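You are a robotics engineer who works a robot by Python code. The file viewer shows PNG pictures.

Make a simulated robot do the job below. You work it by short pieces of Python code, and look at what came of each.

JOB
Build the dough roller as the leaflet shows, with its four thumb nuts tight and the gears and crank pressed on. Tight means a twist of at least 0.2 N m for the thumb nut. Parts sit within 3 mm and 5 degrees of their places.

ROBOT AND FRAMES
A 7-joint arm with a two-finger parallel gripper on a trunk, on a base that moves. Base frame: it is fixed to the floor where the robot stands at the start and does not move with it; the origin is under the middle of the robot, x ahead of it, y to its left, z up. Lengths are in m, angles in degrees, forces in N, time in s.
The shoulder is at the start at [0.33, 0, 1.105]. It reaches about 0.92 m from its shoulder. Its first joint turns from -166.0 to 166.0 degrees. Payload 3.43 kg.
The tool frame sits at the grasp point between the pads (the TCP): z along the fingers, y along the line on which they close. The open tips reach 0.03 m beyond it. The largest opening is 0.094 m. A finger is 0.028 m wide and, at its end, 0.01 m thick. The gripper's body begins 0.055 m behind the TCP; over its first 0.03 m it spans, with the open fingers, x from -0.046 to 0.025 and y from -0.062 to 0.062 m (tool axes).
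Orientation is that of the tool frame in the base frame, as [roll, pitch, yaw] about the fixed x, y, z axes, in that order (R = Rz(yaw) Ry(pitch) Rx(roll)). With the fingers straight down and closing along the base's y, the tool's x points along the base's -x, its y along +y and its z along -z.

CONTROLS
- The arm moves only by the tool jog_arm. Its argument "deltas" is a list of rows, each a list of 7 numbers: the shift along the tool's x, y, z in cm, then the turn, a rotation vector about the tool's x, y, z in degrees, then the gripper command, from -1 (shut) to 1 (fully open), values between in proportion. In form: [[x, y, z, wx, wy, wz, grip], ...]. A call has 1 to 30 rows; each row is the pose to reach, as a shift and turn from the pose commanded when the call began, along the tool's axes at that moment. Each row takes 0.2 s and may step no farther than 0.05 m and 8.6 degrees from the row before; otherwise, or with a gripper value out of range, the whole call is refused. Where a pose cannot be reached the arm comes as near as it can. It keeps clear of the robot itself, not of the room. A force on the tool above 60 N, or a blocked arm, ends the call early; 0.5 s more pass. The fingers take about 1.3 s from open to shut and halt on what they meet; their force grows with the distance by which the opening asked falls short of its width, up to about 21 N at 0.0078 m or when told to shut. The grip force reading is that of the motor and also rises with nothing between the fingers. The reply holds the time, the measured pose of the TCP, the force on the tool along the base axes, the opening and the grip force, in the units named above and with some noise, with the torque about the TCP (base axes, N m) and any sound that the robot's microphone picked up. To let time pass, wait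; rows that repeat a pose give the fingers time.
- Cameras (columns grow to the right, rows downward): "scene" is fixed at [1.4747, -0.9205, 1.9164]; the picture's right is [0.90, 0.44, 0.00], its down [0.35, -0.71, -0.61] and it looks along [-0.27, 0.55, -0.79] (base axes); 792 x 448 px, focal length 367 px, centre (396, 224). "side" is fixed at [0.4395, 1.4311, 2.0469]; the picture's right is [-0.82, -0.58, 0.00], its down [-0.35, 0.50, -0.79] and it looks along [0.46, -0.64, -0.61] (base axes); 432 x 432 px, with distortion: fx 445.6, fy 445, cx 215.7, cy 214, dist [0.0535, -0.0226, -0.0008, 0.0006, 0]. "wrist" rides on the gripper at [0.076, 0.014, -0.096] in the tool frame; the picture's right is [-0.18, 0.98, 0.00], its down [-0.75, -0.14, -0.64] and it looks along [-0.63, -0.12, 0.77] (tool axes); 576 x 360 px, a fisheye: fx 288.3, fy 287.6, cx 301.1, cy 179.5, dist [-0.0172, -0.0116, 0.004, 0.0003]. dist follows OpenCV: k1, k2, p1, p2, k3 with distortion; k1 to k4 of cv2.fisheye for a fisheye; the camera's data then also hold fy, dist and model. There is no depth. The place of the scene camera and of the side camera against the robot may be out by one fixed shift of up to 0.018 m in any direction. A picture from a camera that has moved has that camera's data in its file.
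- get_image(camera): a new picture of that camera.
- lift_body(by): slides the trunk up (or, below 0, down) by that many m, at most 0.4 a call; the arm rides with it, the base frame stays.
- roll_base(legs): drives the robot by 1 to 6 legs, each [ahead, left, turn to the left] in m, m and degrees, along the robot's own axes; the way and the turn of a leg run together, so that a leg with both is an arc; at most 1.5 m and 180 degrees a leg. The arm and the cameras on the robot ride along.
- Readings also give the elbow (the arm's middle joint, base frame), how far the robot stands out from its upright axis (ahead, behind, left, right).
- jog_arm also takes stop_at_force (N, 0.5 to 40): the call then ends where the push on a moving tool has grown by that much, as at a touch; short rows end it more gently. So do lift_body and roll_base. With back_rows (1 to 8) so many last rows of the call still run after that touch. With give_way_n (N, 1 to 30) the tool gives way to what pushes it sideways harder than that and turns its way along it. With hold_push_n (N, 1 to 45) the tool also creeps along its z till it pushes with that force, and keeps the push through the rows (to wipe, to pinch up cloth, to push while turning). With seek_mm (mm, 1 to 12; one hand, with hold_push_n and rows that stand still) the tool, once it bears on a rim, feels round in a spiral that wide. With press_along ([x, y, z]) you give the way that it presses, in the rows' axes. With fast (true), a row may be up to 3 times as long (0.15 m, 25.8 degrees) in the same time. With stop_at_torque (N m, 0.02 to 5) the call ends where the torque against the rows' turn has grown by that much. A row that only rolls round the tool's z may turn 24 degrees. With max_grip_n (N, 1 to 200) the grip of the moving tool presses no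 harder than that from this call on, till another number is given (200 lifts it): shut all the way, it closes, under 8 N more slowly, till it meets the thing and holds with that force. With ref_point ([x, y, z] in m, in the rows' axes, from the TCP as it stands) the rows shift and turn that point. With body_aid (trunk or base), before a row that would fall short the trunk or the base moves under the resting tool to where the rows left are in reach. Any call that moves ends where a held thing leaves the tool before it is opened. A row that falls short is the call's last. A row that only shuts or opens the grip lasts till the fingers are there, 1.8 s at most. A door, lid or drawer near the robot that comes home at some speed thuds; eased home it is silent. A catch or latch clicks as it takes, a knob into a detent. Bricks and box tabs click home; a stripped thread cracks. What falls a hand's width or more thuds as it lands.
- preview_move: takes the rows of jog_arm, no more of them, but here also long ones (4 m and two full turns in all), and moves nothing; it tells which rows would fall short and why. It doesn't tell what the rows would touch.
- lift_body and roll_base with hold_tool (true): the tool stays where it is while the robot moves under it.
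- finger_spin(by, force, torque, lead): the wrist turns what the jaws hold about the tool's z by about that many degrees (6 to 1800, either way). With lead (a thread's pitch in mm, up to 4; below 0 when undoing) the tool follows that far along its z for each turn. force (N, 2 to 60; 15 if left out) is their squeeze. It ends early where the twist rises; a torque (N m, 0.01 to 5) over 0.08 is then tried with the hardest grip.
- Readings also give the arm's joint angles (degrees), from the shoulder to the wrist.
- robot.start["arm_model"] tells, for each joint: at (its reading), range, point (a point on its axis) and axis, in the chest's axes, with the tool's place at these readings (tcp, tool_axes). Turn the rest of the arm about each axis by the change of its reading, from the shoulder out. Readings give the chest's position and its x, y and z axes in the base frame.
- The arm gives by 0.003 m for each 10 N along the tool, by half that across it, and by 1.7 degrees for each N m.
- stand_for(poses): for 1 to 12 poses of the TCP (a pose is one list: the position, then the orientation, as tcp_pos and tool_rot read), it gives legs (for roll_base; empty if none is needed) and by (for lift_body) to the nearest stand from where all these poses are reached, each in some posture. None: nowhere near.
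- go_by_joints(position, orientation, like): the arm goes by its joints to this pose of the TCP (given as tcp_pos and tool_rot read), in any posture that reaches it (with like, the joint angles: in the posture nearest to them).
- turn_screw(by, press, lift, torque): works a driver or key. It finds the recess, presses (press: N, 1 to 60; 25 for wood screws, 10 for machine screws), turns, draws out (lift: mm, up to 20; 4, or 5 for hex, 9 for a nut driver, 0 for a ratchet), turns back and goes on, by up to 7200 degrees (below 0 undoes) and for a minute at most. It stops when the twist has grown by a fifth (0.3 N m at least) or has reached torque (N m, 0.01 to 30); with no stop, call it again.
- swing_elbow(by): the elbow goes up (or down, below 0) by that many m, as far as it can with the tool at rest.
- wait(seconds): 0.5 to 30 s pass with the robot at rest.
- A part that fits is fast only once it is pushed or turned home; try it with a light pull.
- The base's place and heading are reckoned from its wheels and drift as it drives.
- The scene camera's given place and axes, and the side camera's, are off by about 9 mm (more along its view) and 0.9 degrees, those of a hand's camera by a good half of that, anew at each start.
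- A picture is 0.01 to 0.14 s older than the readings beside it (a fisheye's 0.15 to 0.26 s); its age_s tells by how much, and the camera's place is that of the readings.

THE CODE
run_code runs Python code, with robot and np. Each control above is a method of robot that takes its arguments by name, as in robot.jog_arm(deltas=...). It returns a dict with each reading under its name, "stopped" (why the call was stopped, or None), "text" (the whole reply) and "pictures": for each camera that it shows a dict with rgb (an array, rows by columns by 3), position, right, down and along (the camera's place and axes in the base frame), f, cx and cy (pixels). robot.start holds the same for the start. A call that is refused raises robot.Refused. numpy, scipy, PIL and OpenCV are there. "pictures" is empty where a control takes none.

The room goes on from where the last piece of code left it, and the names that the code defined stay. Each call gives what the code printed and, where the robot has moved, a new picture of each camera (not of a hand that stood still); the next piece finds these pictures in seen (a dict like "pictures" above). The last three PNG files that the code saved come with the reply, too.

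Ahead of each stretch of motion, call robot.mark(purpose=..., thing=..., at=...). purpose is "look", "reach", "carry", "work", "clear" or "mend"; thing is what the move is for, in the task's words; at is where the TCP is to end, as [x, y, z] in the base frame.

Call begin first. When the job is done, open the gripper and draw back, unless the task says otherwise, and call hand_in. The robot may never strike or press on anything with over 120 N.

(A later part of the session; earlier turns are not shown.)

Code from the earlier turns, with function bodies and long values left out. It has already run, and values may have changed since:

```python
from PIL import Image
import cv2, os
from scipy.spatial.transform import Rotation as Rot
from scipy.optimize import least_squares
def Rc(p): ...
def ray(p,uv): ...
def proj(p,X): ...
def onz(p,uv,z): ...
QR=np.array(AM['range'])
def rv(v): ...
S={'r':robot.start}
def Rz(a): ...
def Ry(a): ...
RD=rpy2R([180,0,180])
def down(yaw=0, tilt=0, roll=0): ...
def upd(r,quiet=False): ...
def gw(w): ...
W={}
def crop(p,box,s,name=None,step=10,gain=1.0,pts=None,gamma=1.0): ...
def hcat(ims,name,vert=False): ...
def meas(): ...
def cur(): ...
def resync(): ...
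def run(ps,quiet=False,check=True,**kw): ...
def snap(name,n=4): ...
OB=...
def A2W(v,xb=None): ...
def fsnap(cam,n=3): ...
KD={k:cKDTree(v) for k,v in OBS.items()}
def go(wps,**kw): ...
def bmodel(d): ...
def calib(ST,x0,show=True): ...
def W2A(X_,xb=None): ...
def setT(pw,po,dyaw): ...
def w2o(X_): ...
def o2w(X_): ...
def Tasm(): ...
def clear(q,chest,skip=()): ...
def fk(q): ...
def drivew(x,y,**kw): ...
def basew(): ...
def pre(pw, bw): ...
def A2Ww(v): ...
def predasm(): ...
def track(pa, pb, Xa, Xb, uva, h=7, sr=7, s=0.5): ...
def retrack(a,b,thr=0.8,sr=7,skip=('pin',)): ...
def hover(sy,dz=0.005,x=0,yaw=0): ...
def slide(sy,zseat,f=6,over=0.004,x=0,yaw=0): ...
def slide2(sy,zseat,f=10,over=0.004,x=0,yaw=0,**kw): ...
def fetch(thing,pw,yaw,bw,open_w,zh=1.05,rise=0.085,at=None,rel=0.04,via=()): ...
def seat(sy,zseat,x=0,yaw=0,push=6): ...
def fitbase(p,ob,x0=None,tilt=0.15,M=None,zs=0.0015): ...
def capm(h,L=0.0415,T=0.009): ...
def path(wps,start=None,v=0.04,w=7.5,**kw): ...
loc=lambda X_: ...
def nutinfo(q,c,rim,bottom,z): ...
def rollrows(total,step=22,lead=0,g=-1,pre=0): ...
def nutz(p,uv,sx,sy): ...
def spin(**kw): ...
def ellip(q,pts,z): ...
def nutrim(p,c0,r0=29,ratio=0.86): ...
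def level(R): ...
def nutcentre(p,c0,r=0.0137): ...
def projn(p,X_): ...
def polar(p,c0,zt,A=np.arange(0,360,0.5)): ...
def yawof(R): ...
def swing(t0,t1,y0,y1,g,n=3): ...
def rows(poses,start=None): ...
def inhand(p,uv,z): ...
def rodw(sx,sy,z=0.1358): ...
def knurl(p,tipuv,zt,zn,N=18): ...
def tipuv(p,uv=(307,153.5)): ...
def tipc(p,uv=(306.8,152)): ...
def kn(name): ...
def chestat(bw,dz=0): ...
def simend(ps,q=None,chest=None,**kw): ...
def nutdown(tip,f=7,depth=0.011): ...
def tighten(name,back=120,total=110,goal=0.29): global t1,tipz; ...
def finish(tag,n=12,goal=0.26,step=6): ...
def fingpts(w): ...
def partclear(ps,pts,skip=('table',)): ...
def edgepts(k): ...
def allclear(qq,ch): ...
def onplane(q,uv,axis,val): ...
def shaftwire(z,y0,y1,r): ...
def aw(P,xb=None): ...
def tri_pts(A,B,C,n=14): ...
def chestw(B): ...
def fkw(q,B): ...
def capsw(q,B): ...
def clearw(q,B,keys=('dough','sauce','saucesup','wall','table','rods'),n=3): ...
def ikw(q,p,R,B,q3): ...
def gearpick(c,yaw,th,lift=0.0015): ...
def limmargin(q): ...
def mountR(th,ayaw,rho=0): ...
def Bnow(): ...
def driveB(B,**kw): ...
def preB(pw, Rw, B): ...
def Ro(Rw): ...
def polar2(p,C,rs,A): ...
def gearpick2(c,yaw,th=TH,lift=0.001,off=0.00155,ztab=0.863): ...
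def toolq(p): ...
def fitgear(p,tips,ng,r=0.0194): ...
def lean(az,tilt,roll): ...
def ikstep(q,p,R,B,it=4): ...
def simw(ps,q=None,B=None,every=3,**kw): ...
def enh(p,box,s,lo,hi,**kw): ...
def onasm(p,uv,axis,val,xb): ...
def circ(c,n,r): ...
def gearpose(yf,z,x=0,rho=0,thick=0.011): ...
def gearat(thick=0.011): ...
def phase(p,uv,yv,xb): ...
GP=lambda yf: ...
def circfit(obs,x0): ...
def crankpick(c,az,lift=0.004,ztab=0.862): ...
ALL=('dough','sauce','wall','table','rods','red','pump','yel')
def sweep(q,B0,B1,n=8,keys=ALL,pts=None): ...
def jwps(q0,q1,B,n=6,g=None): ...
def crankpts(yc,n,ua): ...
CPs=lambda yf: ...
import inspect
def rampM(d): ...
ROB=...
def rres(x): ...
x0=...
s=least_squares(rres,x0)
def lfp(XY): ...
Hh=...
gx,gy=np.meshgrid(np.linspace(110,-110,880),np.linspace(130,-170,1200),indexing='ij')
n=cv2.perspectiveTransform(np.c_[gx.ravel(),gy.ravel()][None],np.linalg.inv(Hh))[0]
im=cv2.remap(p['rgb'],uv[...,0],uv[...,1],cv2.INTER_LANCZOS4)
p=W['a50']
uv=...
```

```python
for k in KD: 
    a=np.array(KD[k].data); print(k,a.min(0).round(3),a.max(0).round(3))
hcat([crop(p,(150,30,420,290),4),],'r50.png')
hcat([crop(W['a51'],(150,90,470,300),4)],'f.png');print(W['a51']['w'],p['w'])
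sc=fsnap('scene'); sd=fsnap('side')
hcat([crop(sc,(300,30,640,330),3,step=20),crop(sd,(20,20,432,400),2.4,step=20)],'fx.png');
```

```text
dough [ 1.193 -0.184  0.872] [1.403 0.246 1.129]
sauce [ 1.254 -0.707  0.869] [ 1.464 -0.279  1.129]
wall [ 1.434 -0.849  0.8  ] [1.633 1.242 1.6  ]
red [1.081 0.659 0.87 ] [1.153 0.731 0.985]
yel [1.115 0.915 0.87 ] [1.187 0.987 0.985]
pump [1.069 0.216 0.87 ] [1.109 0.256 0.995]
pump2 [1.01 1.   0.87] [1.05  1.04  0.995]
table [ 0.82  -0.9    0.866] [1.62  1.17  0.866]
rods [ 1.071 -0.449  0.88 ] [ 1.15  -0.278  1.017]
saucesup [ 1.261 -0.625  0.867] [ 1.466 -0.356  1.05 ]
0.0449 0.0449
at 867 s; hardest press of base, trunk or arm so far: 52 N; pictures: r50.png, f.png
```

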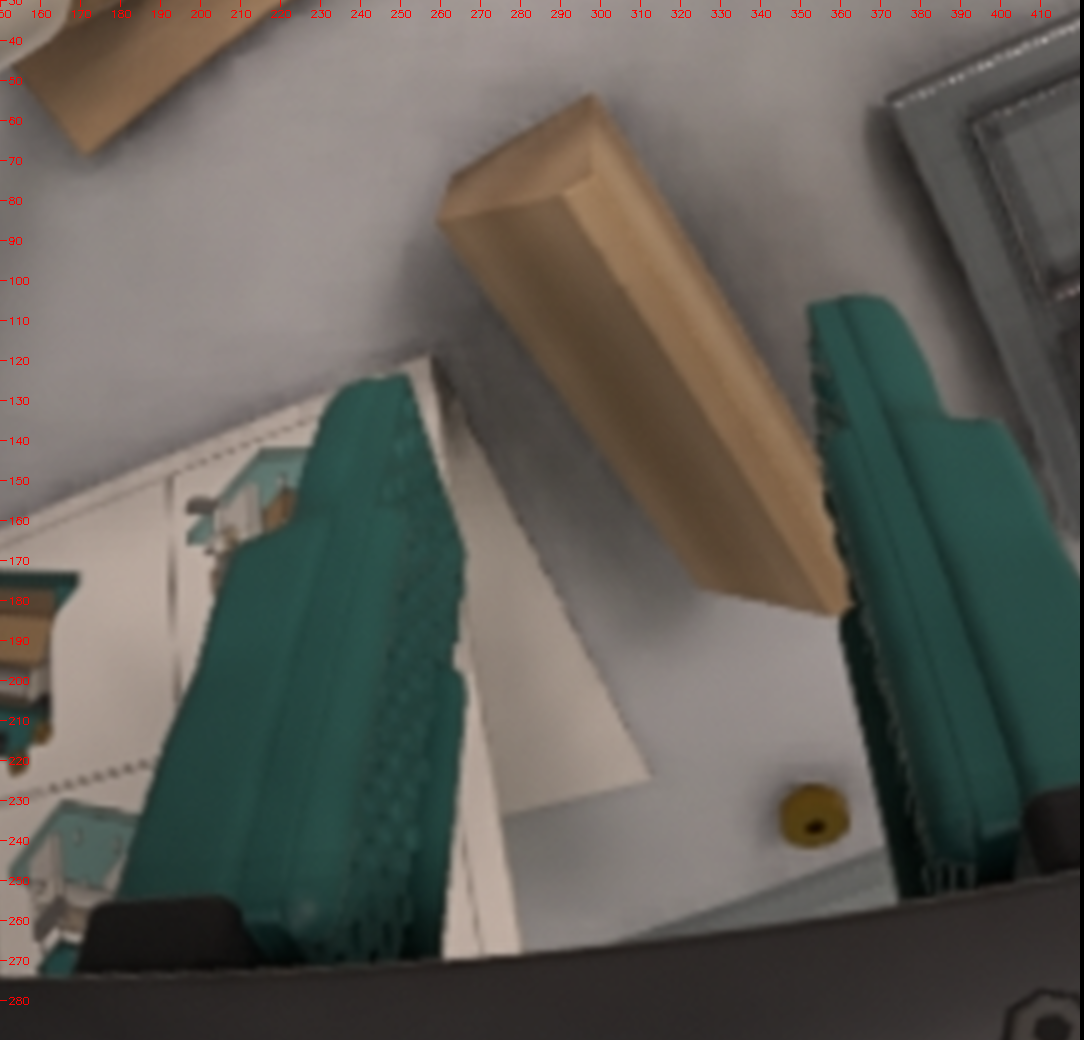

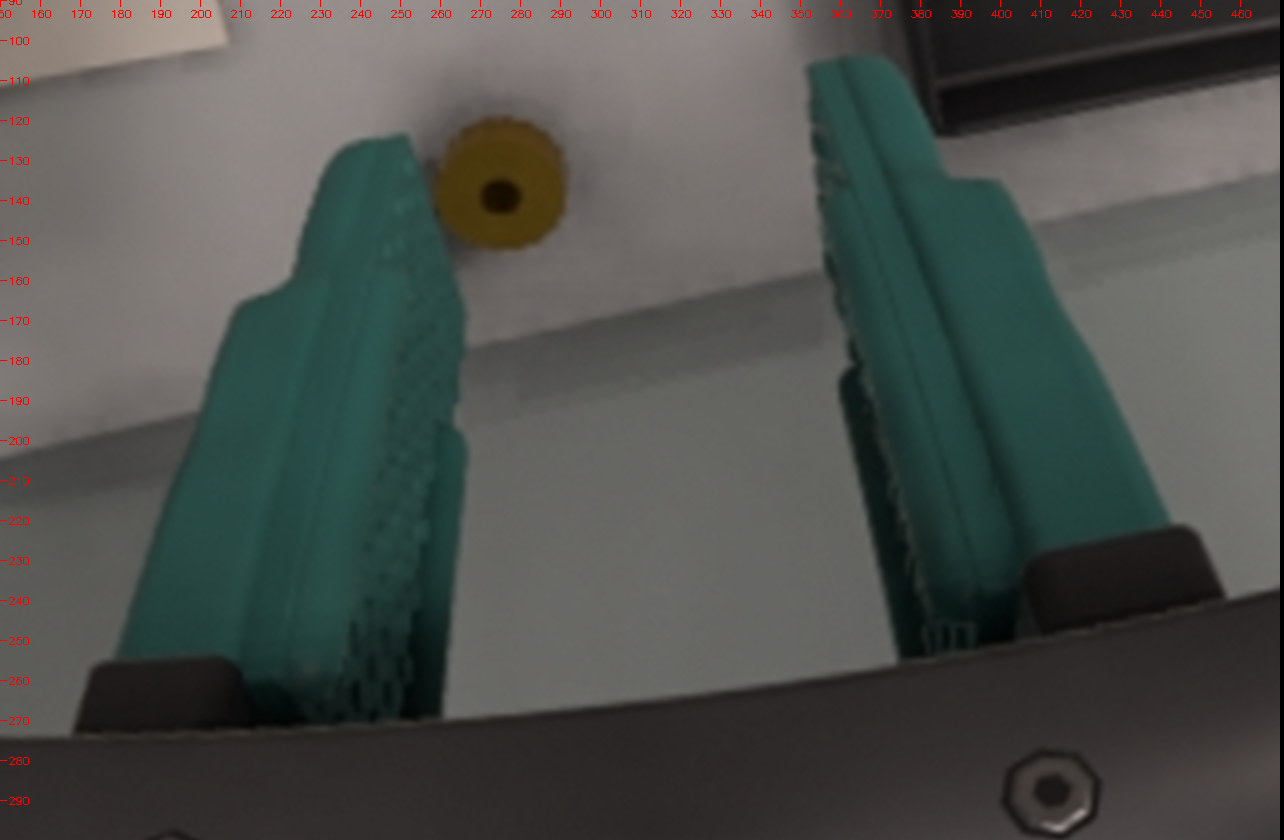

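```python
q=toolq(W['a51'])
def ontool(q,uv,ax,val):
    d=ray(q,uv); return q['position']+d*(val-q['position'][ax])/d[ax]
for uv in [(352,106),(372,105),(386,134),(400,136),(413,160),(442,222),(448,222),(456,240),(406,232),(360,184),(374,254)]: print(uv,(ontool(q,uv,0,0.014)*1000).round(1),(ontool(q,uv,0,0.011)*1000).round(1))
for uv in [(505,229),(541,300),(121,274),(100,337)]: print(uv,(ontool(q,uv,0,0.025)*1000).round(1),(ontool(q,uv,0,0.018)*1000).round(1))
hcat([crop(sc,(300,30,640,330),3,step=20),crop(sd,(20,20,432,400),2.4,step=20)],'fx.png');
```

```text
(352, 106) [14.  23.6 29.3] [11.  24.2 35.2]
(372, 105) [14.  32.5 27.5] [11.  33.6 33.4]
(386, 134) [14.  32.4  2.2] [11.  33.5  6.8]
(400, 136) [14.  37.2 -0.4] [11.  38.6  4. ]
(413, 160) [ 14.   37.4 -15.5] [ 11.   38.8 -11.9]
(442, 222) [ 14.   37.4 -43. ] [ 11.   38.8 -40.8]
(448, 222) [ 14.   39.1 -43.4] [ 11.   40.5 -41.2]
(456, 240) [ 14.   39.1 -49.7] [ 11.   40.6 -47.7]
(406, 232) [ 14.   26.8 -44. ] [ 11.   27.7 -41.8]
(360, 184) [ 14.   17.9 -23.2] [ 11.   18.3 -19.9]
(374, 254) [ 14.   17.4 -49. ] [ 11.   17.8 -47.1]
(505, 229) [ 25.   46.6 -57.2] [ 18.   51.8 -52.7]
(541, 300) [ 25.   47.2 -75.8] [ 18.   52.5 -74. ]
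(121, 274) [ 25.  -46.2 -57. ] [ 18.  -54.4 -52.5]
(100, 337) [ 25.  -46.4 -75.7] [ 18.  -54.6 -73.9]
at 867 s; hardest press of base, trunk or arm so far: 52 N; pictures: none, as the robot has not moved
```

```python
im=hcat([crop(sc,(300,30,640,330),2.5,step=20),crop(sd,(20,20,432,400),2,step=20)],None); print(im.shape,im.dtype)
Image.fromarray(im).save('fix2.png')
import os; print(os.getcwd(),[f for f in os.listdir('.') if f.startswith('f')])
```

```text
(760, 1682, 3) uint8
/workdir/runs/start0 ['fx.png', 'fix2.png', 'f.png']
at 867 s; hardest press of base, trunk or arm so far: 52 N; pictures: fix2.png
```

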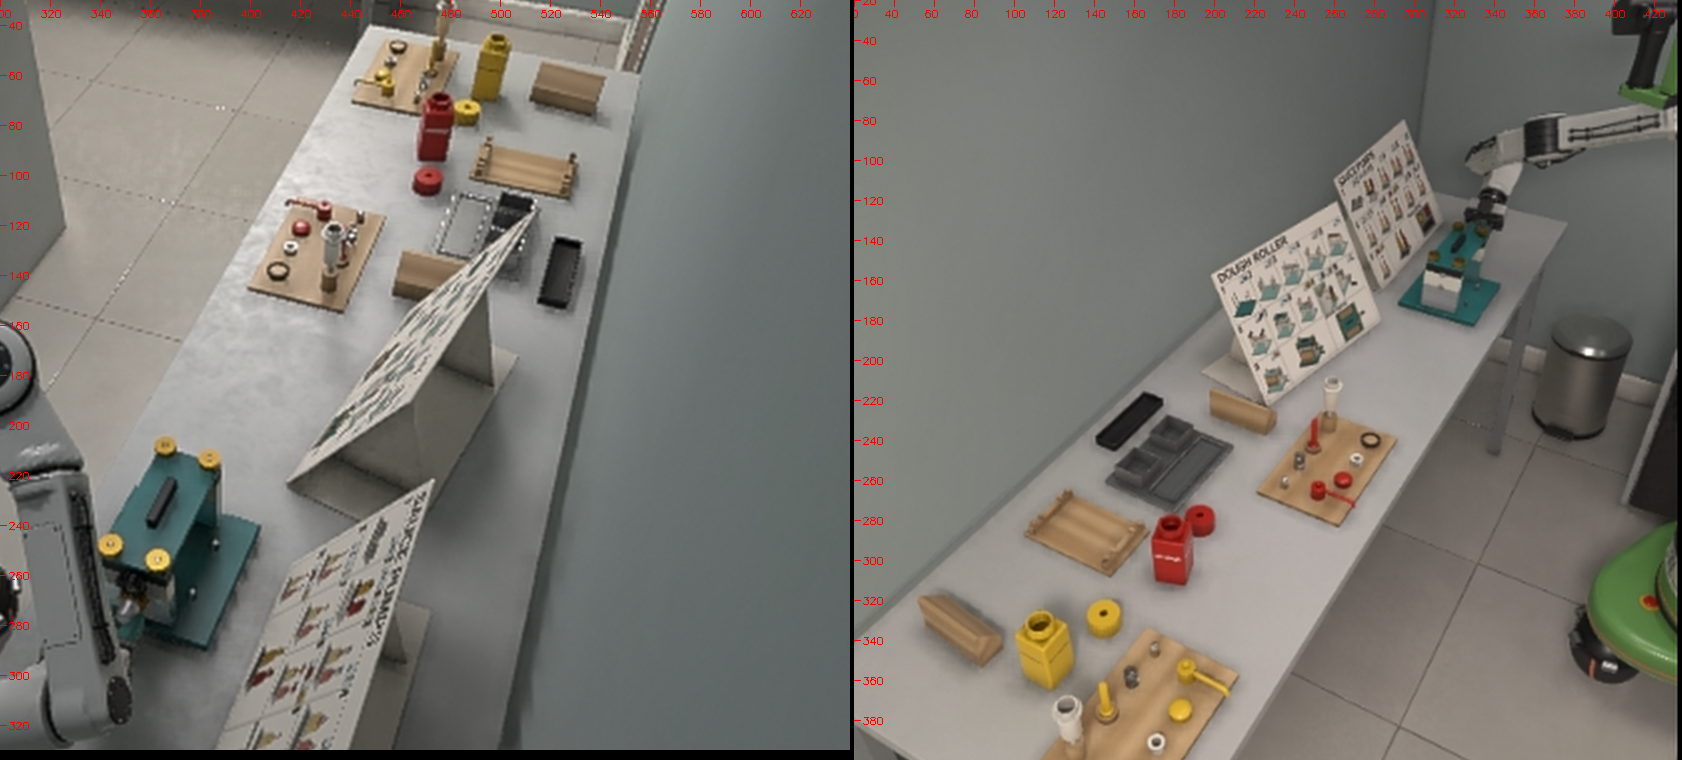

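```python
RAMP=np.array([0.1312,0.0428,0.0669,0.0333,0.0072]); RM=rampM(RAMP)
def rpts(x,R=None): 
    R=Rz(x[3]) if R is None else R
    return np.array(list(RM.values()))@R.T+np.array(x[:3])
S['ramp1']=np.array([1.25,0.305,0.862,6.]); S['ramp2']=np.array([1.30,0.98,0.862,0.5])
ims=[]
for c,pp in(('sd',sd),('sc',sc)):
    for k in('ramp1','ramp2'):
        uv=proj(pp,rpts(S[k])); m=uv.mean(0); ims.append(crop(pp,(m[0]-35,m[1]-30,m[0]+35,m[1]+30),8,pts=uv))
hcat([hcat(ims[:2],None),hcat(ims[2:],None)],'rr.png',vert=True)
print(QR); print(Bnow(),S['T'])
# leaflet profile
g=cv2.remap(W['leaf2']['rgb'],uv_[...,0],uv_[...,1],cv2.INTER_LANCZOS4) if 'uv_' in globals() else None
```

```text
[[-164.  164.]
 [ -66.  124.]
 [-147.  147.]
 [   2.  147.]
 [-164.  164.]
 [-115.  115.]
 [-172.  172.]]
[  0.329   -0.3778 -19.2839   1.3955] (array([ 1.1092, -0.3629,  0.8802]), array([ 1.0694, -0.4403,  0.8776]), np.float64(-7.016076101756759))
at 867 s; hardest press of base, trunk or arm so far: 52 N; pictures: rr.png
```

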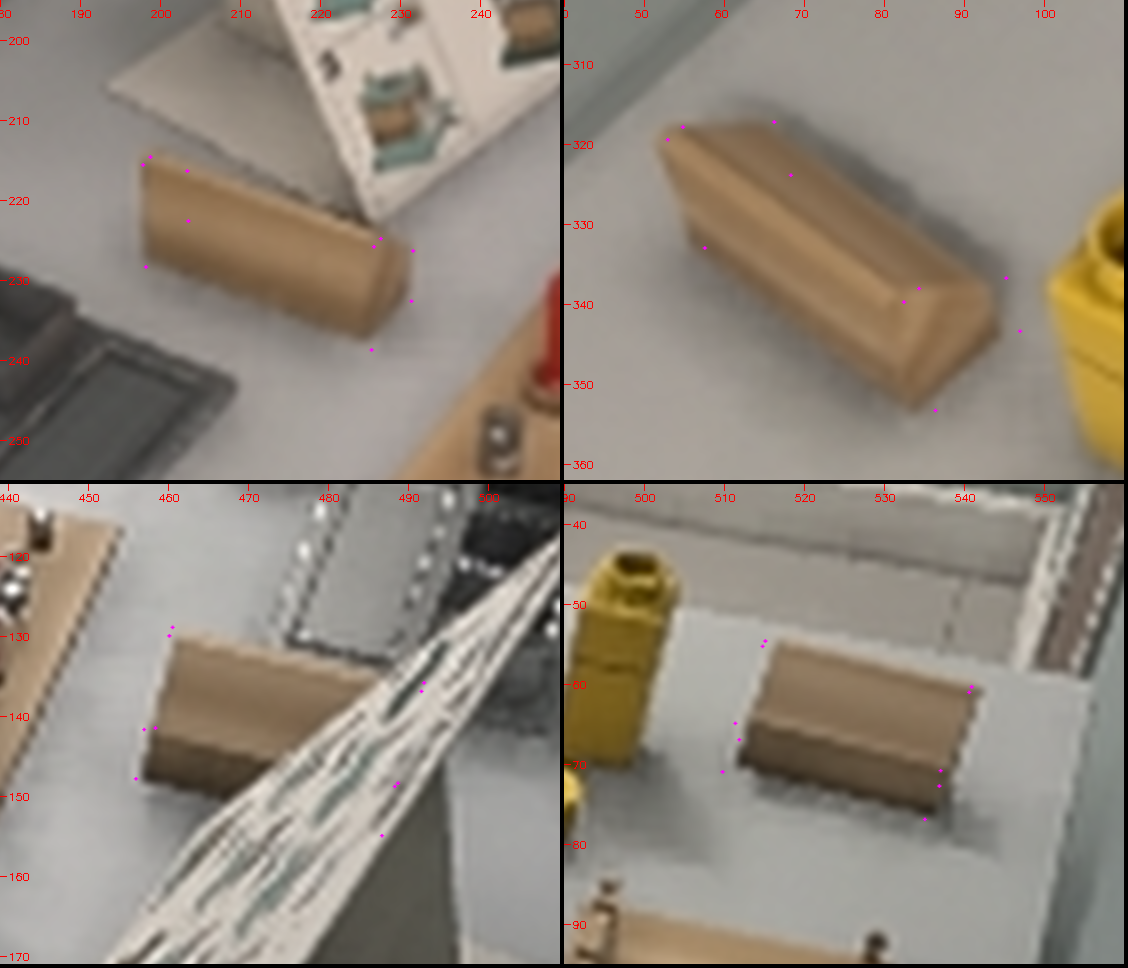

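```python
S['ramp1']=np.array([1.253,0.302,0.862,6.]); S['ramp2']=np.array([1.308,0.98,0.862,0.5])
B0_=0.025; TIPZ=0.029; HOLEV=RAMP[1]/2-0.008
def rampgrasp(x,du=0): return np.array(x[:3])+Rz(x[3])@[du,0,B0_+TIPZ],down(x[3])
def ramppose(side,th,pen,xb,dx=0,dy=0):
    # ramp frame (origin: bottom centre) with its holes' mouths 'pen' below the pin tops; side=+1 far, -1 near
    Ra=Ry(side*th)@Rz(90*side); h=np.array([side*0.052+dx,dy,0.0141-pen]); RA=rv(np.radians(xb[3:]))
    return A2W(h-Ra@[0,HOLEV,0],xb),RA@Ra
h0=(RD.T@np.array([0,0,-(B0_+TIPZ)]),RD.T)
def toolfor(pR,held):
    Rt=pR[1]@held[1].T; return pR[0]-Rt@held[0],Rt
far=toolfor(ramppose(1,16,0.0045,S['asm0']),h0); near=toolfor(ramppose(-1,16,0.0045,S['asm0']),h0)
print(far[0],near[0])
def tryB(pR,B,q0,q3s=(60,80,100,120)):
    for q3 in q3s:
        q,e=ikw(q0,pR[0],pR[1],np.array(B,float),q3)
        if e<1e-3: print('  ',B,np.round(q),clearw(q,B,keys=ALL,n=2))
qn=np.array(S['r']['joint angles']); print(qn)
for nm,pR,Bs in [('r1',rampgrasp(S['ramp1']),[(0.58,0.30,0,1.395),(0.58,0.1,0,1.395),(0.55,0.2,-19,1.395),(0.55,0.4,-19,1.395)]),
    ('far',far,[(0.55,-0.16,0,1.395),(0.55,-0.3,0,1.395),(0.55,-0.16,-19,1.395),(0.55,-0.0,-19,1.395)]),('near',near,[(0.42,-0.16,0,1.395),(0.42,-0.3,0,1.395),(0.42,-0.16,-19,1.395)])]:
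    print(nm)
    for B in Bs:
        for q7 in((-150,0) if nm!='x' else (0,)):
            q0=qn.copy(); q0[5]=-80; q0[6]=q7; tryB(pR,B,q0,(90,114))
```

```text
[ 1.1888 -0.3562  0.9379] [ 1.0298 -0.3698  0.9381]
[ -30.6   71.6  115.9   56.9  -59.4 -105.9 -150.3]
r1
   (0.58, 0.3, 0, 1.395) [-63.  63. 114. 106. -57. -77. -59.] [(0.019, 'body', 'dough'), (0.045, 'box', 'dough')]
   (0.58, 0.3, 0, 1.395) [-63.  63. 114. 106. -57. -77. -59.] [(0.019, 'body', 'dough'), (0.045, 'box', 'dough')]
   (0.58, 0.1, 0, 1.395) [-96.  39.  90.  99. -40. -97.  -6.] [(0.019, 'body', 'dough'), (0.045, 'box', 'dough')]
   (0.58, 0.1, 0, 1.395) [-84.  69. 114.  96. -65. -70. -27.] [(0.019, 'body', 'dough'), (0.044, 'upper', 'bracket')]
   (0.58, 0.1, 0, 1.395) [-96.  39.  90.  99. -40. -97.  -6.] [(0.019, 'body', 'dough'), (0.045, 'box', 'dough')]
   (0.58, 0.1, 0, 1.395) [-84.  69. 114.  96. -65. -70. -27.] [(0.019, 'body', 'dough'), (0.044, 'upper', 'bracket')]
   (0.55, 0.2, -19, 1.395) [-103.   48.   90.   89.  -48.  -90.  -11.] [(0.019, 'body', 'dough'), (0.045, 'box', 'dough')]
   (0.55, 0.2, -19, 1.395) [-95.  72. 114.  87. -71. -66. -25.] [(0.019, 'body', 'dough'), (0.042, 'upper', 'bracket')]
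   (0.55, 0.2, -19, 1.395) [-103.   48.   90.   89.  -48.  -90.  -11.] [(0.019, 'body', 'dough'), (0.045, 'box', 'dough')]
   (0.55, 0.2, -19, 1.395) [-95.  72. 114.  87. -71. -66. -25.] [(0.019, 'body', 'dough'), (0.042, 'upper', 'bracket')]
   (0.55, 0.4, -19, 1.395) [-88.  37.  90. 101. -38. -99. -34.] [(0.019, 'body', 'dough'), (0.045, 'box', 'dough')]
   (0.55, 0.4, -19, 1.395) [-75.  68. 114.  97. -64. -71. -57.] [(0.019, 'body', 'dough'), (0.045, 'box', 'dough')]
   (0.55, 0.4, -19, 1.395) [-88.  37.  90. 101. -38. -99. -34.] [(0.019, 'body', 'dough'), (0.045, 'box', 'dough')]
   (0.55, 0.4, -19, 1.395) [-75.  68. 114.  97. -64. -71. -57.] [(0.019, 'body', 'dough'), (0.045, 'box', 'dough')]
far
   (0.55, -0.16, 0, 1.395) [ -33.   43.   90.   95.  -58. -100. -157.] [(0.04, 'wrist', 'sauce'), (0.043, 'cam', 'rods')]
   (0.55, -0.16, 0, 1.395) [ -25.   69.  114.   93.  -83.  -72. -167.] [(0.037, 'wrist', 'sauce'), (0.039, 'fore', 'dough')]
   (0.55, -0.16, 0, 1.395) [ -33.   43.   90.   95.  -58. -100. -157.] [(0.04, 'wrist', 'sauce'), (0.043, 'cam', 'rods')]
   (0.55, -0.16, 0, 1.395) [ -25.   69.  114.   93.  -83.  -72. -167.] [(0.037, 'wrist', 'sauce'), (0.039, 'fore', 'dough')]
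   (0.55, -0.3, 0, 1.395) [ -51.   66.  114.  102.  -75.  -81. -153.] [(0.042, 'wrist', 'sauce'), (0.043, 'cam', 'rods')]
   (0.55, -0.3, 0, 1.395) [ -51.   66.  114.  102.  -75.  -81. -153.] [(0.042, 'wrist', 'sauce'), (0.043, 'cam', 'rods')]
   (0.55, -0.16, -19, 1.395) [ -73.   38.   90.  100.  -51. -109. -140.] [(0.043, 'cam', 'rods'), (0.05, 'wrist', 'sauce')]
   (0.55, -0.16, -19, 1.395) [ -62.   68.  114.   98.  -79.  -78. -155.] [(0.041, 'wrist', 'sauce'), (0.043, 'cam', 'rods')]
   (0.55, -0.16, -19, 1.395) [ -73.   38.   90.  100.  -51. -109. -140.] [(0.043, 'cam', 'rods'), (0.05, 'wrist', 'sauce')]
   (0.55, -0.16, -19, 1.395) [ -62.   68.  114.   98.  -79.  -78. -155.] [(0.041, 'wrist', 'sauce'), (0.043, 'cam', 'rods')]
   (0.55, -0.0, -19, 1.395) [ -40.   50.   90.   86.  -65.  -93. -161.] [(0.038, 'wrist', 'sauce'), (0.041, 'fore', 'dough')]
   (0.55, -0.0, -19, 1.395) [ -34.   72.  114.   85.  -89.  -69. -166.] [(0.037, 'wrist', 'sauce'), (0.041, 'fore', 'dough')]
   (0.55, -0.0, -19, 1.395) [ -40.   50.   90.   86.  -65.  -93. -161.] [(0.038, 'wrist', 'sauce'), (0.041, 'fore', 'dough')]
   (0.55, -0.0, -19, 1.395) [ -34.   72.  114.   85.  -89.  -69. -166.] [(0.037, 'wrist', 'sauce'), (0.041, 'fore', 'dough')]
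near
   (0.42, -0.16, 0, 1.395) [-21.  65. 114. 115. -41. -86. -18.] [(0.045, 'cam', 'rods'), (0.058, 'body', 'rods')]
   (0.42, -0.16, -19, 1.395) [-78.  49. 114. 124. -28. -93.  15.] [(0.045, 'cam', 'rods'), (0.058, 'body', 'rods')]
   (0.42, -0.16, -19, 1.395) [-78.  49. 114. 124. -28. -93.  15.] [(0.045, 'cam', 'rods'), (0.058, 'body', 'rods')]
at 867 s; hardest press of base, trunk or arm so far: 52 N; pictures: none, as the robot has not moved
```

```python
B1=np.array([0.575,0.36,-10,1.3955]); pg,Rg=rampgrasp(S['ramp1']); ph=pg+[-0.015,0.004,0.155]
p1,R1=preB(ph,Rg,B1); print(o2w(p1))
p0,R0=cur(); pa=p0-R0[:,2]*0.06; print(o2w(p0),o2w(pa))
tw=Rz(S['T'][2])
wps=[(pa,R0,gw(0.05)),(pa+[-0.02,0.0,0.09],Ro(down(85,25)) if False else rv(Rot.from_matrix(Ro(down(70))@R0.T).as_rotvec()*0.45)@R0,gw(0.056)),
     (w2o([1.05,-0.52,1.10]),Ro(down(45)),gw(0.062)),(p1,R1,gw(0.064))]
ps=path(wps,start=(p0,R0,gw(0.045)),v=0.035,w=7.5,blend=0.03); print(len(ps))
qh=simw(ps,keys=ALL,every=2); print(partclear(ps[4:],fingpts(0.06)))
print(robot.preview_move(deltas=rows(ps[:30]))['text'][:600])
sweep(qh,Bnow(),B1,pts=fingpts(0.064))
```

```text
[ 0.9746 -0.5381  1.071 ]
[ 1.1235 -0.5095  0.9438] [ 1.1276 -0.5579  0.979 ]
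22
0 [ 1.125 -0.525  0.955] [ -28.   72.  115.   57.  -60. -107. -151.] e0.000 (0.06, 'cam', 'table')
2 [ 1.123 -0.557  0.997] [ -29.   77.  112.   65.  -64. -109. -152.] e0.000 (0.079, 'upper', 'bracket')
4 [ 1.114 -0.56   1.041] [ -38.   82.  108.   79.  -69. -105. -150.] e0.000 (0.047, 'upper', 'bracket')
6 [ 1.1   -0.554  1.07 ] [ -46.   85.  105.   91.  -72.  -99. -144.] e0.000 (0.018, 'upper', 'bracket')
8 [ 1.087 -0.545  1.08 ] [ -53.   85.  103.   98.  -73.  -94. -135.] e0.000 (0.002, 'upper', 'bracket')
10 [ 1.071 -0.535  1.089] [ -60.   85.  101.  104.  -76.  -89. -123.] e0.000 (-0.004, 'upper', 'bracket')
12 [ 1.055 -0.527  1.094] [ -66.   85.  101.  108.  -79.  -85. -111.] e0.000 (-0.004, 'upper', 'bracket')
14 [ 1.036 -0.525  1.093] [-69.  84. 101. 111. -80. -82. -99.] e0.000 (-0.002, 'upper', 'bracket')
16 [ 1.016 -0.528  1.087] [-70.  84. 103. 114. -80. -81. -89.] e0.000 (-0.002, 'upper', 'bracket')
18 [ 0.996 -0.533  1.079] [-70.  85. 105. 117. -78. -79. -79.] e0.000 (-0.002, 'upper', 'bracket')
20 [ 0.978 -0.537  1.072] [-69.  85. 107. 120. -77. -78. -71.] e0.000 (-0.002, 'upper', 'bracket')
21 [ 0.975 -0.538  1.071] [-69.  85. 107. 121. -77. -78. -70.] e0.000 (-0.002, 'upper', 'bracket')
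worst (-0.004, 'upper', 'bracket')
[((0.08, 6), 'rods'), ((0.176, 0), 'sauce'), ((0.19, 0), 'saucesup')]
every row is in reach
[  0.33  -0.38 -19.28] [ 0.975 -0.538  1.071] (-0.002, 'upper', 'bracket') (0.109, 'rods')
[  0.37  -0.29 -18.12] [ 1.015 -0.435  1.071] (-0.002, 'upper', 'bracket') (0.066, 'rods')
[  0.4   -0.2  -16.96] [ 1.053 -0.331  1.071] (-0.002, 'upper', 'bracket') (0.029, 'rods')
[  0.44  -0.11 -15.8 ] [ 1.089 -0.227  1.071] (-0.002, 'upper', 'bracket') (0.033, 'rods')
[  0.47  -0.01 -14.64] [ 1.123 -0.121  1.071] (-0.002, 'upper', 'bracket') (0.114, 'rods')
[  0.5    0.08 -13.48] [ 1.155 -0.015  1.071] (-0.002, 'upper', 'bracket') (0.116, 'dough')
[  0.52   0.17 -12.32] [1.185 0.091 1.071] (-0.002, 'upper', 'bracket') (0.097, 'dough')
[  0.55   0.27 -11.16] [1.213 0.198 1.071] (-0.002, 'upper', 'bracket') (0.081, 'dough')
[  0.57   0.36 -10.  ] [1.238 0.306 1.071] (-0.002, 'upper', 'bracket') (0.069, 'dough')
at 867 s; hardest press of base, trunk or arm so far: 52 N; pictures: scene, wrist, side
```

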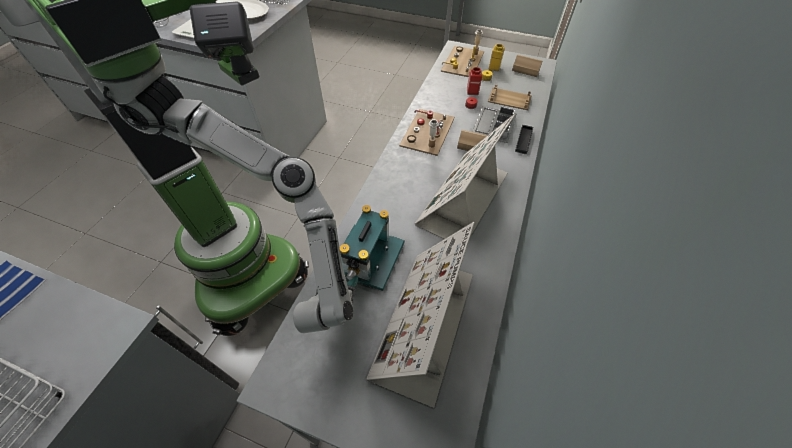

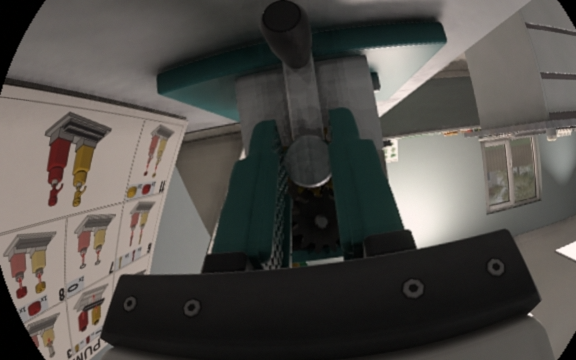

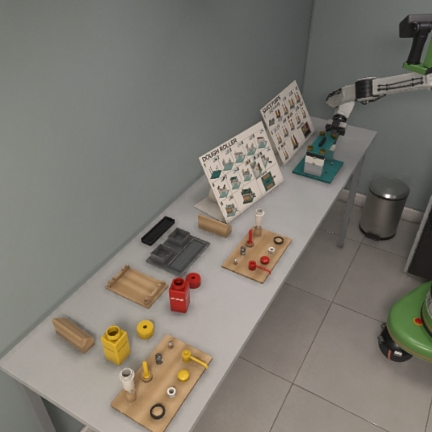

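```python
print(S['r']['text'])
Bn=Bnow(); qa,e=ikw(qn,o2w(pa),Rz(-S['T'][2])@R0,Bn,qn[2]); print(qa.round(),fkw(qa,Bn)[2][3])
for q3 in (105,95,85,75):
    qb,e=ikw(qa,o2w(pa),Rz(-S['T'][2])@R0,Bn,q3); print(q3,qb.round(),e,fkw(qb,Bn)[2][3].round(3),clearw(qb,Bn,keys=ALL,n=2))
for q3 in (105,95,85,75):
    qb,e=ikw(qh,o2w(p1),Rz(-S['T'][2])@R1,Bn,q3); print(q3,qb.round(),e,fkw(qb,Bn)[2][3].round(3),clearw(qb,Bn,keys=ALL,n=2))
```

```text
time: 866.9
tcp_pos: [1.0645, -0.5841, 0.9453]
tool_rot: [180.0, 54.5, -91.8]
contact_force: [-4.3, 9.0, 3.3]
mean force: [-4.37, 7.11, 2.17]
torque: [0.1, 0.0, 0.09]
gripper_width: 0.0227
grasp_force: 20.8
joint angles: [-30.6, 71.6, 115.9, 56.9, -59.4, -105.9, -150.3]
elbow: [0.9369, -0.5183, 1.2646]
joints allow a turn about the tool's z of: [320.0, -30.0]
trunk travel left (down, up): [-0.592, 0.018]
robot x, y, heading: [0.2932, -0.3598, -26.3]
stands out: [0.955, 0.45, 0.334, 0.33]
chest position: [0.5874, -0.508, 1.3955]
chest axes: [[0.8958, -0.4444, 0.0], [0.4444, 0.8958, -0.0002], [0.0001, 0.0002, 1.0]]
hardest press of base, trunk or arm so far: 52 N
stops so far: 2
[ -24.   75.  116.   56.  -66. -108. -152.] [ 0.9989 -0.4897  1.2852]
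105 [ -27.   70.  105.   57.  -53. -114. -149.] 4.0499284066168224e-08 [ 0.99  -0.476  1.26 ] [(0.084, 'cam', 'table'), (0.097, 'upper', 'bracket')]
95 [ -26.   65.   95.   53.  -42. -115. -143.] 0.02119691039440815 [ 0.98  -0.481  1.237] [(0.076, 'cam', 'table'), (0.105, 'upper', 'bracket')]
85 [ -23.   61.   85.   46.  -32. -115. -137.] 0.03773970565414138 [ 0.972 -0.5    1.221] [(0.065, 'cam', 'table'), (0.112, 'body', 'table')]
75 [ -19.   59.   75.   40.  -21. -115. -132.] 0.047972276015545365 [ 0.965 -0.521  1.212] [(0.057, 'cam', 'table'), (0.103, 'body', 'sauce')]
105 [-70.  82. 105. 121. -75. -81. -69.] 3.064900311539112e-09 [ 0.901 -0.221  1.334] [(0.007, 'upper', 'bracket'), (0.059, 'elbow', 'bracket')]
95 [-74.  66.  95. 121. -67. -98. -62.] 5.509013279132914e-09 [ 0.867 -0.227  1.244] [(0.048, 'upper', 'bracket'), (0.11, 'elbow', 'bracket')]
85 [ -76.   51.   85.  122.  -57. -113.  -53.] 3.3711960196482196e-07 [ 0.832 -0.261  1.165] [(0.081, 'upper', 'bracket'), (0.153, 'body', 'rods')]
75 [ -74.   45.   75.  118.  -55. -115.  -44.] 0.046075456113066404 [ 0.827 -0.287  1.138] [(0.093, 'upper', 'bracket'), (0.138, 'body', 'rods')]
at 867 s; hardest press of base, trunk or arm so far: 52 N; pictures: none, as the robot has not moved
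```

```python
Rm=rv(Rot.from_matrix(Ro(down(75))@R0.T).as_rotvec()*0.5)@R0
wps=[(pa,R0,gw(0.05)),(w2o([1.115,-0.575,1.035]),Rm,gw(0.056))]
ps=[(p0,R0,gw(0.044))]+path(wps,start=(p0,R0,gw(0.044)),v=0.03,w=7,blend=0.03); print(len(ps))
qa=simw(ps,keys=ALL,every=2); print(partclear(ps[4:],fingpts(0.056)))
robot.mark(purpose='clear',thing='crank',at=[float(v) for v in ps[-1][0]])
run(ps)
pw=snap('a82'); crop(pw,(100,0,500,300),2.5,'w.png',step=20);
```

```text
9
0 [ 1.123 -0.509  0.944] [ -30.   71.  116.   57.  -60. -106. -151.] e0.000 (0.049, 'cam', 'table')
2 [ 1.126 -0.543  0.969] [ -27.   73.  114.   57.  -62. -109. -151.] e0.000 (0.076, 'cam', 'table')
4 [ 1.123 -0.563  0.997] [ -31.   77.  111.   67.  -65. -107. -152.] e0.000 (0.075, 'upper', 'bracket')
6 [ 1.118 -0.571  1.021] [ -38.   80.  107.   77.  -68. -101. -150.] e0.000 (0.052, 'upper', 'bracket')
8 [ 1.115 -0.575  1.035] [ -41.   81.  105.   82.  -70.  -98. -148.] e0.000 (0.04, 'upper', 'bracket')
worst (0.04, 'upper', 'bracket')
[((0.087, 0), 'rods'), ((0.146, 0), 'sauce'), ((0.164, 0), 'saucesup')]
t=870.8 tcp [ 1.0493 -0.6514  1.0357] rot [177.4, 27.0, -103.3] F [0.3, 0.0, -0.4] T [0.04, -0.02, -0.02] w 0.0589 gf 0.0 | stop: None
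   >> hardest press of base, trunk or arm so far: 52 N
   >> stops so far: 2
   meas-cmd mm [-0.2 -0.2  0.5] deg [-0.02 -0.05  0.05]
at 871 s; hardest press of base, trunk or arm so far: 52 N; pictures: scene, wrist, side, w.png
```

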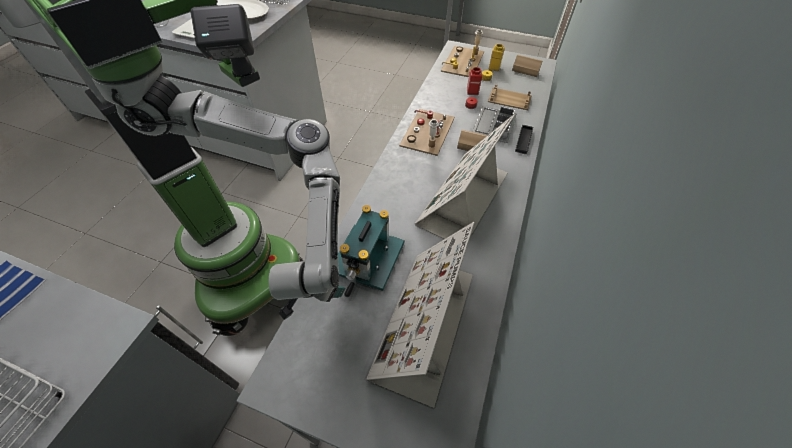

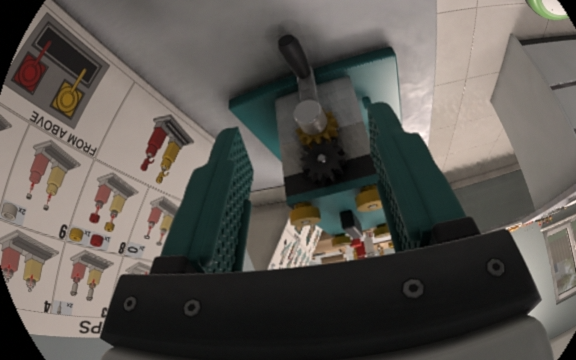

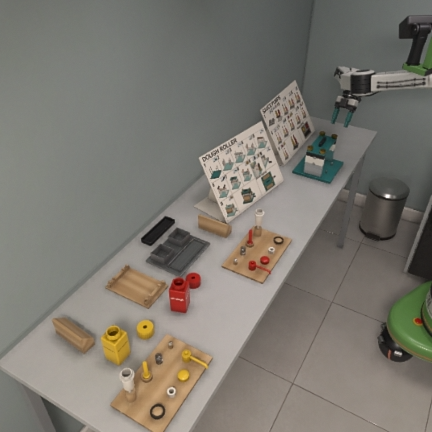

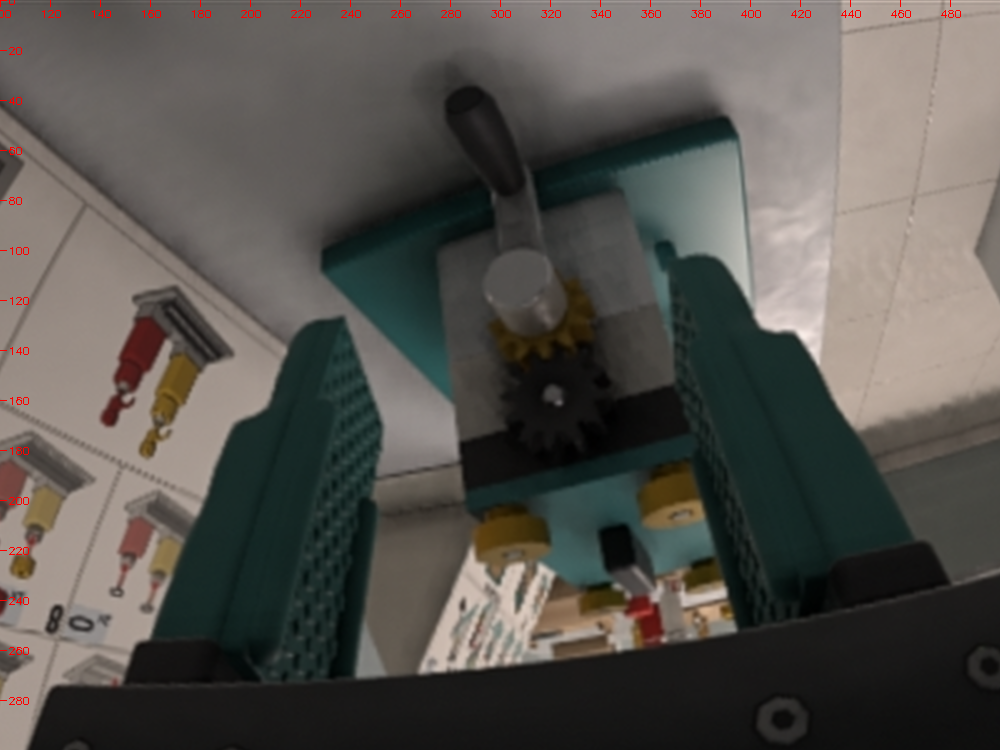

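```python
robot.mark(purpose='reach',thing='first ramp',at=[float(v) for v in w2o(pg)])
print(S['r']['joint angles'],S['r']['elbow'])
upd(robot.swing_elbow(by=-0.06)); print(S['r']['joint angles'],S['r']['elbow']); resync()
ph=pg+[-0.015,0.004,0.16]; p1,R1=preB(ph,Rg,B1)
ps=path([(w2o([1.06,-0.56,1.075]),Ro(down(55,5)),gw(0.06)),(p1,R1,gw(0.062))],v=0.035,w=7.8); print(len(ps))
qh=simw(ps,keys=ALL,every=2); print(partclear(ps,fingpts(0.062)))
print(robot.preview_move(deltas=rows(ps[:30]))['text'][:600])
```

```text
[-42.7, 79.5, 102.7, 82.7, -68.1, -100.2, -146.6] [0.9435, -0.4402, 1.3152]
t=871.6 tcp [ 1.0485 -0.6503  1.0351] rot [177.3, 26.9, -103.1] F [-1.3, -0.2, 0.0] T [-0.02, 0.0, 0.0] w 0.0557 gf 0.0 | stop: None
   >> hardest press of base, trunk or arm so far: 52 N
   >> stops so far: 2
[-44.8, 69.1, 90.5, 83.7, -54.8, -110.3, -141.2] [0.9265, -0.4344, 1.263]
14
0 [ 1.108 -0.574  1.039] [ -46.   69.   91.   87.  -56. -109. -140.] e0.000 (0.059, 'upper', 'bracket')
2 [ 1.086 -0.568  1.056] [ -54.   70.   91.   98.  -60. -103. -131.] e0.000 (0.048, 'upper', 'bracket')
4 [ 1.062 -0.561  1.069] [ -61.   71.   92.  106.  -65.  -98. -118.] e0.000 (0.041, 'upper', 'bracket')
6 [ 1.041 -0.555  1.074] [ -65.   72.   94.  110.  -68.  -95. -106.] e0.000 (0.035, 'upper', 'bracket')
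8 [ 1.02  -0.55   1.075] [-68.  74.  96. 114. -70. -92. -94.] e0.000 (0.03, 'upper', 'bracket')
10 [ 0.998 -0.544  1.076] [-70.  75.  98. 118. -72. -90. -81.] e0.000 (0.025, 'upper', 'bracket')
12 [ 0.978 -0.539  1.076] [-72.  77. 101. 121. -73. -88. -69.] e0.000 (0.021, 'upper', 'bracket')
13 [ 0.975 -0.538  1.076] [-72.  77. 101. 121. -73. -88. -67.] e0.000 (0.02, 'upper', 'bracket')
worst (0.02, 'upper', 'bracket')
[((0.092, 2), 'rods'), ((0.183, 0), 'sauce'), ((0.19, 0), 'saucesup')]
every row is in reach
at 872 s; hardest press of base, trunk or arm so far: 52 N; pictures: scene, wrist, side
```

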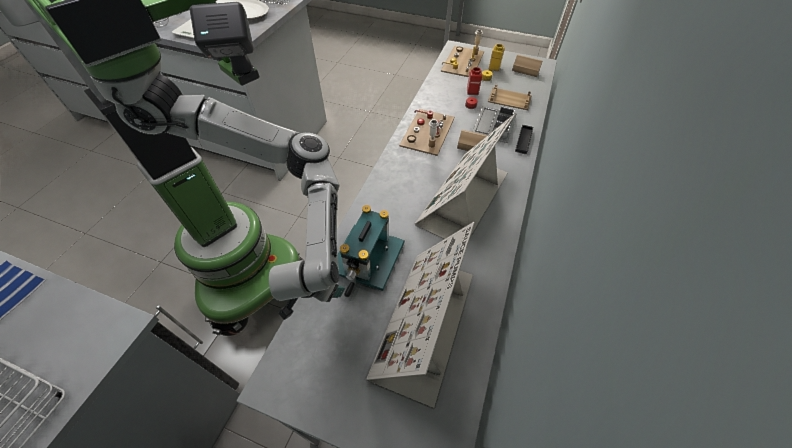

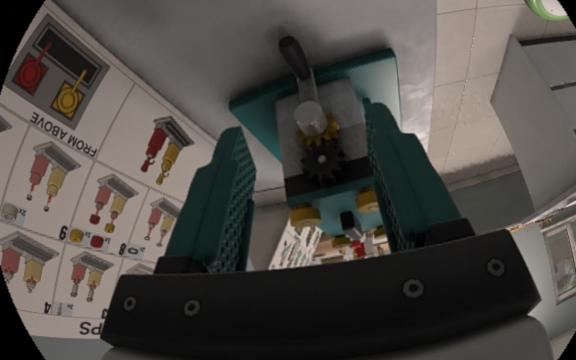

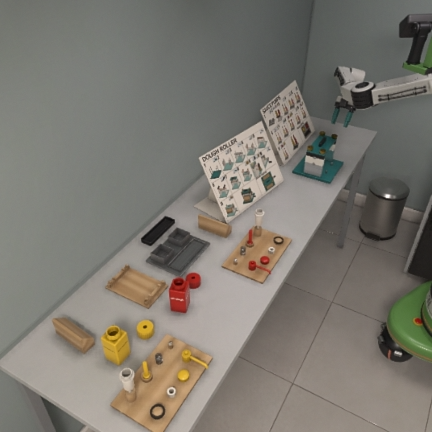

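```python
import io,contextlib
for B in [(0.53,0.40,-19.3),(0.53,0.45,-10),(0.52,0.35,-10),(0.55,0.5,-19.3),(0.53,0.30,-19.3)]:
    B=np.r_[B,1.3955]; p1,R1=preB(ph,Rg,B); ps=path([(p1,R1,gw(0.062))],v=0.035,w=7.8)
    f=io.StringIO()
    with contextlib.redirect_stdout(f): qh=simw(ps,keys=ALL,every=2)
    print(B,len(ps),o2w(p1).round(3),qh.round(),f.getvalue().split('\n')[-2],partclear(ps,fingpts(0.062))[0])
```

```text
[  0.53     0.4    -19.3      1.3955] 12 [ 1.037 -0.472  1.076] [-78.  79. 100. 110. -76. -85. -59.] worst (0.012, 'upper', 'bracket') ((0.04, 7), 'rods')
[  0.53     0.45   -10.       1.3955] 13 [ 1.005 -0.634  1.076] [-54.  76.  97. 111. -74. -88. -74.] worst (0.031, 'upper', 'bracket') ((0.101, 0), 'rods')
[  0.52     0.35   -10.       1.3955] 13 [ 1.031 -0.537  1.076] [-69.  79.  99. 111. -76. -86. -60.] worst (0.016, 'upper', 'bracket') ((0.067, 8), 'rods')
[  0.55     0.5    -19.3      1.3955] 12 [ 1.017 -0.572  1.076] [-64.  76.  98. 112. -74. -88. -74.] worst (0.025, 'upper', 'bracket') ((0.091, 3), 'rods')
[  0.53     0.3    -19.3      1.3955] 12 [ 1.037 -0.372  1.076] [-90.  82. 101. 107. -79. -82. -44.] worst (0.007, 'upper', 'bracket') ((0.022, 7), 'rods')
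at 872 s; hardest press of base, trunk or arm so far: 52 N; pictures: none, as the robot has not moved
```

```python
B1=np.array([0.545,0.47,-9,1.3955]); ph=pg+[-0.015,0.004,0.155]; p1,R1=preB(ph,Rg,B1); ps=path([(p1,R1,gw(0.062))],v=0.035,w=7.8)
qh=simw(ps,keys=ALL,every=4); sweep(qh,Bnow(),B1,pts=fingpts(0.062),n=10)
```

```text
0 [ 1.109 -0.58   1.037] [ -45.   70.   91.   86.  -56. -110. -140.] e0.000 (0.062, 'upper', 'bracket')
4 [ 1.067 -0.607  1.048] [ -48.   72.   95.   99.  -61. -103. -123.] e0.000 (0.049, 'upper', 'bracket')
8 [ 1.025 -0.635  1.059] [ -49.   74.   97.  107.  -67.  -95. -102.] e0.000 (0.041, 'upper', 'bracket')
12 [ 0.985 -0.661  1.07 ] [-50.  75.  98. 112. -73. -89. -81.] e0.000 (0.039, 'upper', 'bracket')
13 [ 0.982 -0.663  1.071] [-50.  75.  98. 112. -73. -89. -79.] e0.000 (0.038, 'upper', 'bracket')
worst (0.038, 'upper', 'bracket')
[  0.33  -0.38 -19.28] [ 0.982 -0.663  1.071] (0.038, 'upper', 'bracket') (0.18, 'table')
[  0.36  -0.3  -18.26] [ 1.015 -0.568  1.071] (0.038, 'upper', 'bracket') (0.098, 'rods')
[  0.38  -0.21 -17.23] [ 1.047 -0.473  1.071] (0.038, 'upper', 'bracket') (0.037, 'rods')
[  0.41  -0.13 -16.2 ] [ 1.077 -0.377  1.071] (0.038, 'upper', 'bracket') (0.038, 'rods')
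[  0.43  -0.04 -15.17] [ 1.105 -0.281  1.071] (0.038, 'upper', 'bracket') (0.041, 'rods')
[  0.46   0.04 -14.14] [ 1.132 -0.184  1.071] (0.038, 'upper', 'bracket') (0.06, 'rods')
[  0.48   0.13 -13.11] [ 1.156 -0.087  1.071] (0.038, 'upper', 'bracket') (0.11, 'dough')
[  0.5    0.21 -12.09] [1.179 0.011 1.071] (0.038, 'upper', 'bracket') (0.097, 'dough')
[  0.51   0.3  -11.06] [1.201 0.109 1.071] (0.038, 'upper', 'bracket') (0.085, 'dough')
[  0.53   0.38 -10.03] [1.22  0.207 1.071] (0.038, 'upper', 'bracket') (0.075, 'dough')
[ 0.55  0.47 -9.  ] [1.238 0.306 1.071] (0.038, 'upper', 'bracket') (0.07, 'dough')
at 872 s; hardest press of base, trunk or arm so far: 52 N; pictures: none, as the robot has not moved
```

```python
ph=pg+[-0.015,0.004,0.163]; p1,R1=preB(ph,Rg,B1); go([(p1,R1,gw(0.062))],v=0.035,w=7.8); print(S['r']['joint angles'],clearw(np.array(S['r']['joint angles']),Bnow(),keys=ALL))
driveB(B1)
pw=snap('ra1'); x=np.r_[w2o(S['ramp1'][:3]),S['ramp1'][3]+S['T'][2]]
crop(pw,(180,20,440,260),4,'w.png',pts=proj(pw,rpts(x)));
```

```text
t=875.2 tcp [ 0.9066 -0.7216  1.0795] rot [179.9, 0.2, 168.6] F [0.2, 0.5, -0.1] T [-0.01, 0.04, 0.01] w 0.0623 gf 0.1 | stop: None
   >> hardest press of base, trunk or arm so far: 52 N
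   >> stops so far: 2
   meas-cmd mm [0.4 0.7 0.8] deg [ 0.03 -0.2  -0.09]
[-50.7, 77.4, 98.2, 112.8, -75.0, -87.5, -78.3] [(0.03, 'upper', 'bracket'), (0.086, 'elbow', 'bracket'), (0.175, 'fore', 'bracket')]
t=880.6 tcp [1.276  0.1934 1.0798] rot [179.9, 0.2, 178.4] F [0.1, 0.2, -0.1] T [-0.03, -0.01, -0.03] w 0.0623 gf 0.0 | stop: None
   >> hardest press of base, trunk or arm so far: 52 N
   >> stops so far: 2
base now [ 0.543  0.46  -9.184  1.395]
at 881 s; hardest press of base, trunk or arm so far: 52 N; pictures: scene, wrist, side, w.png
```

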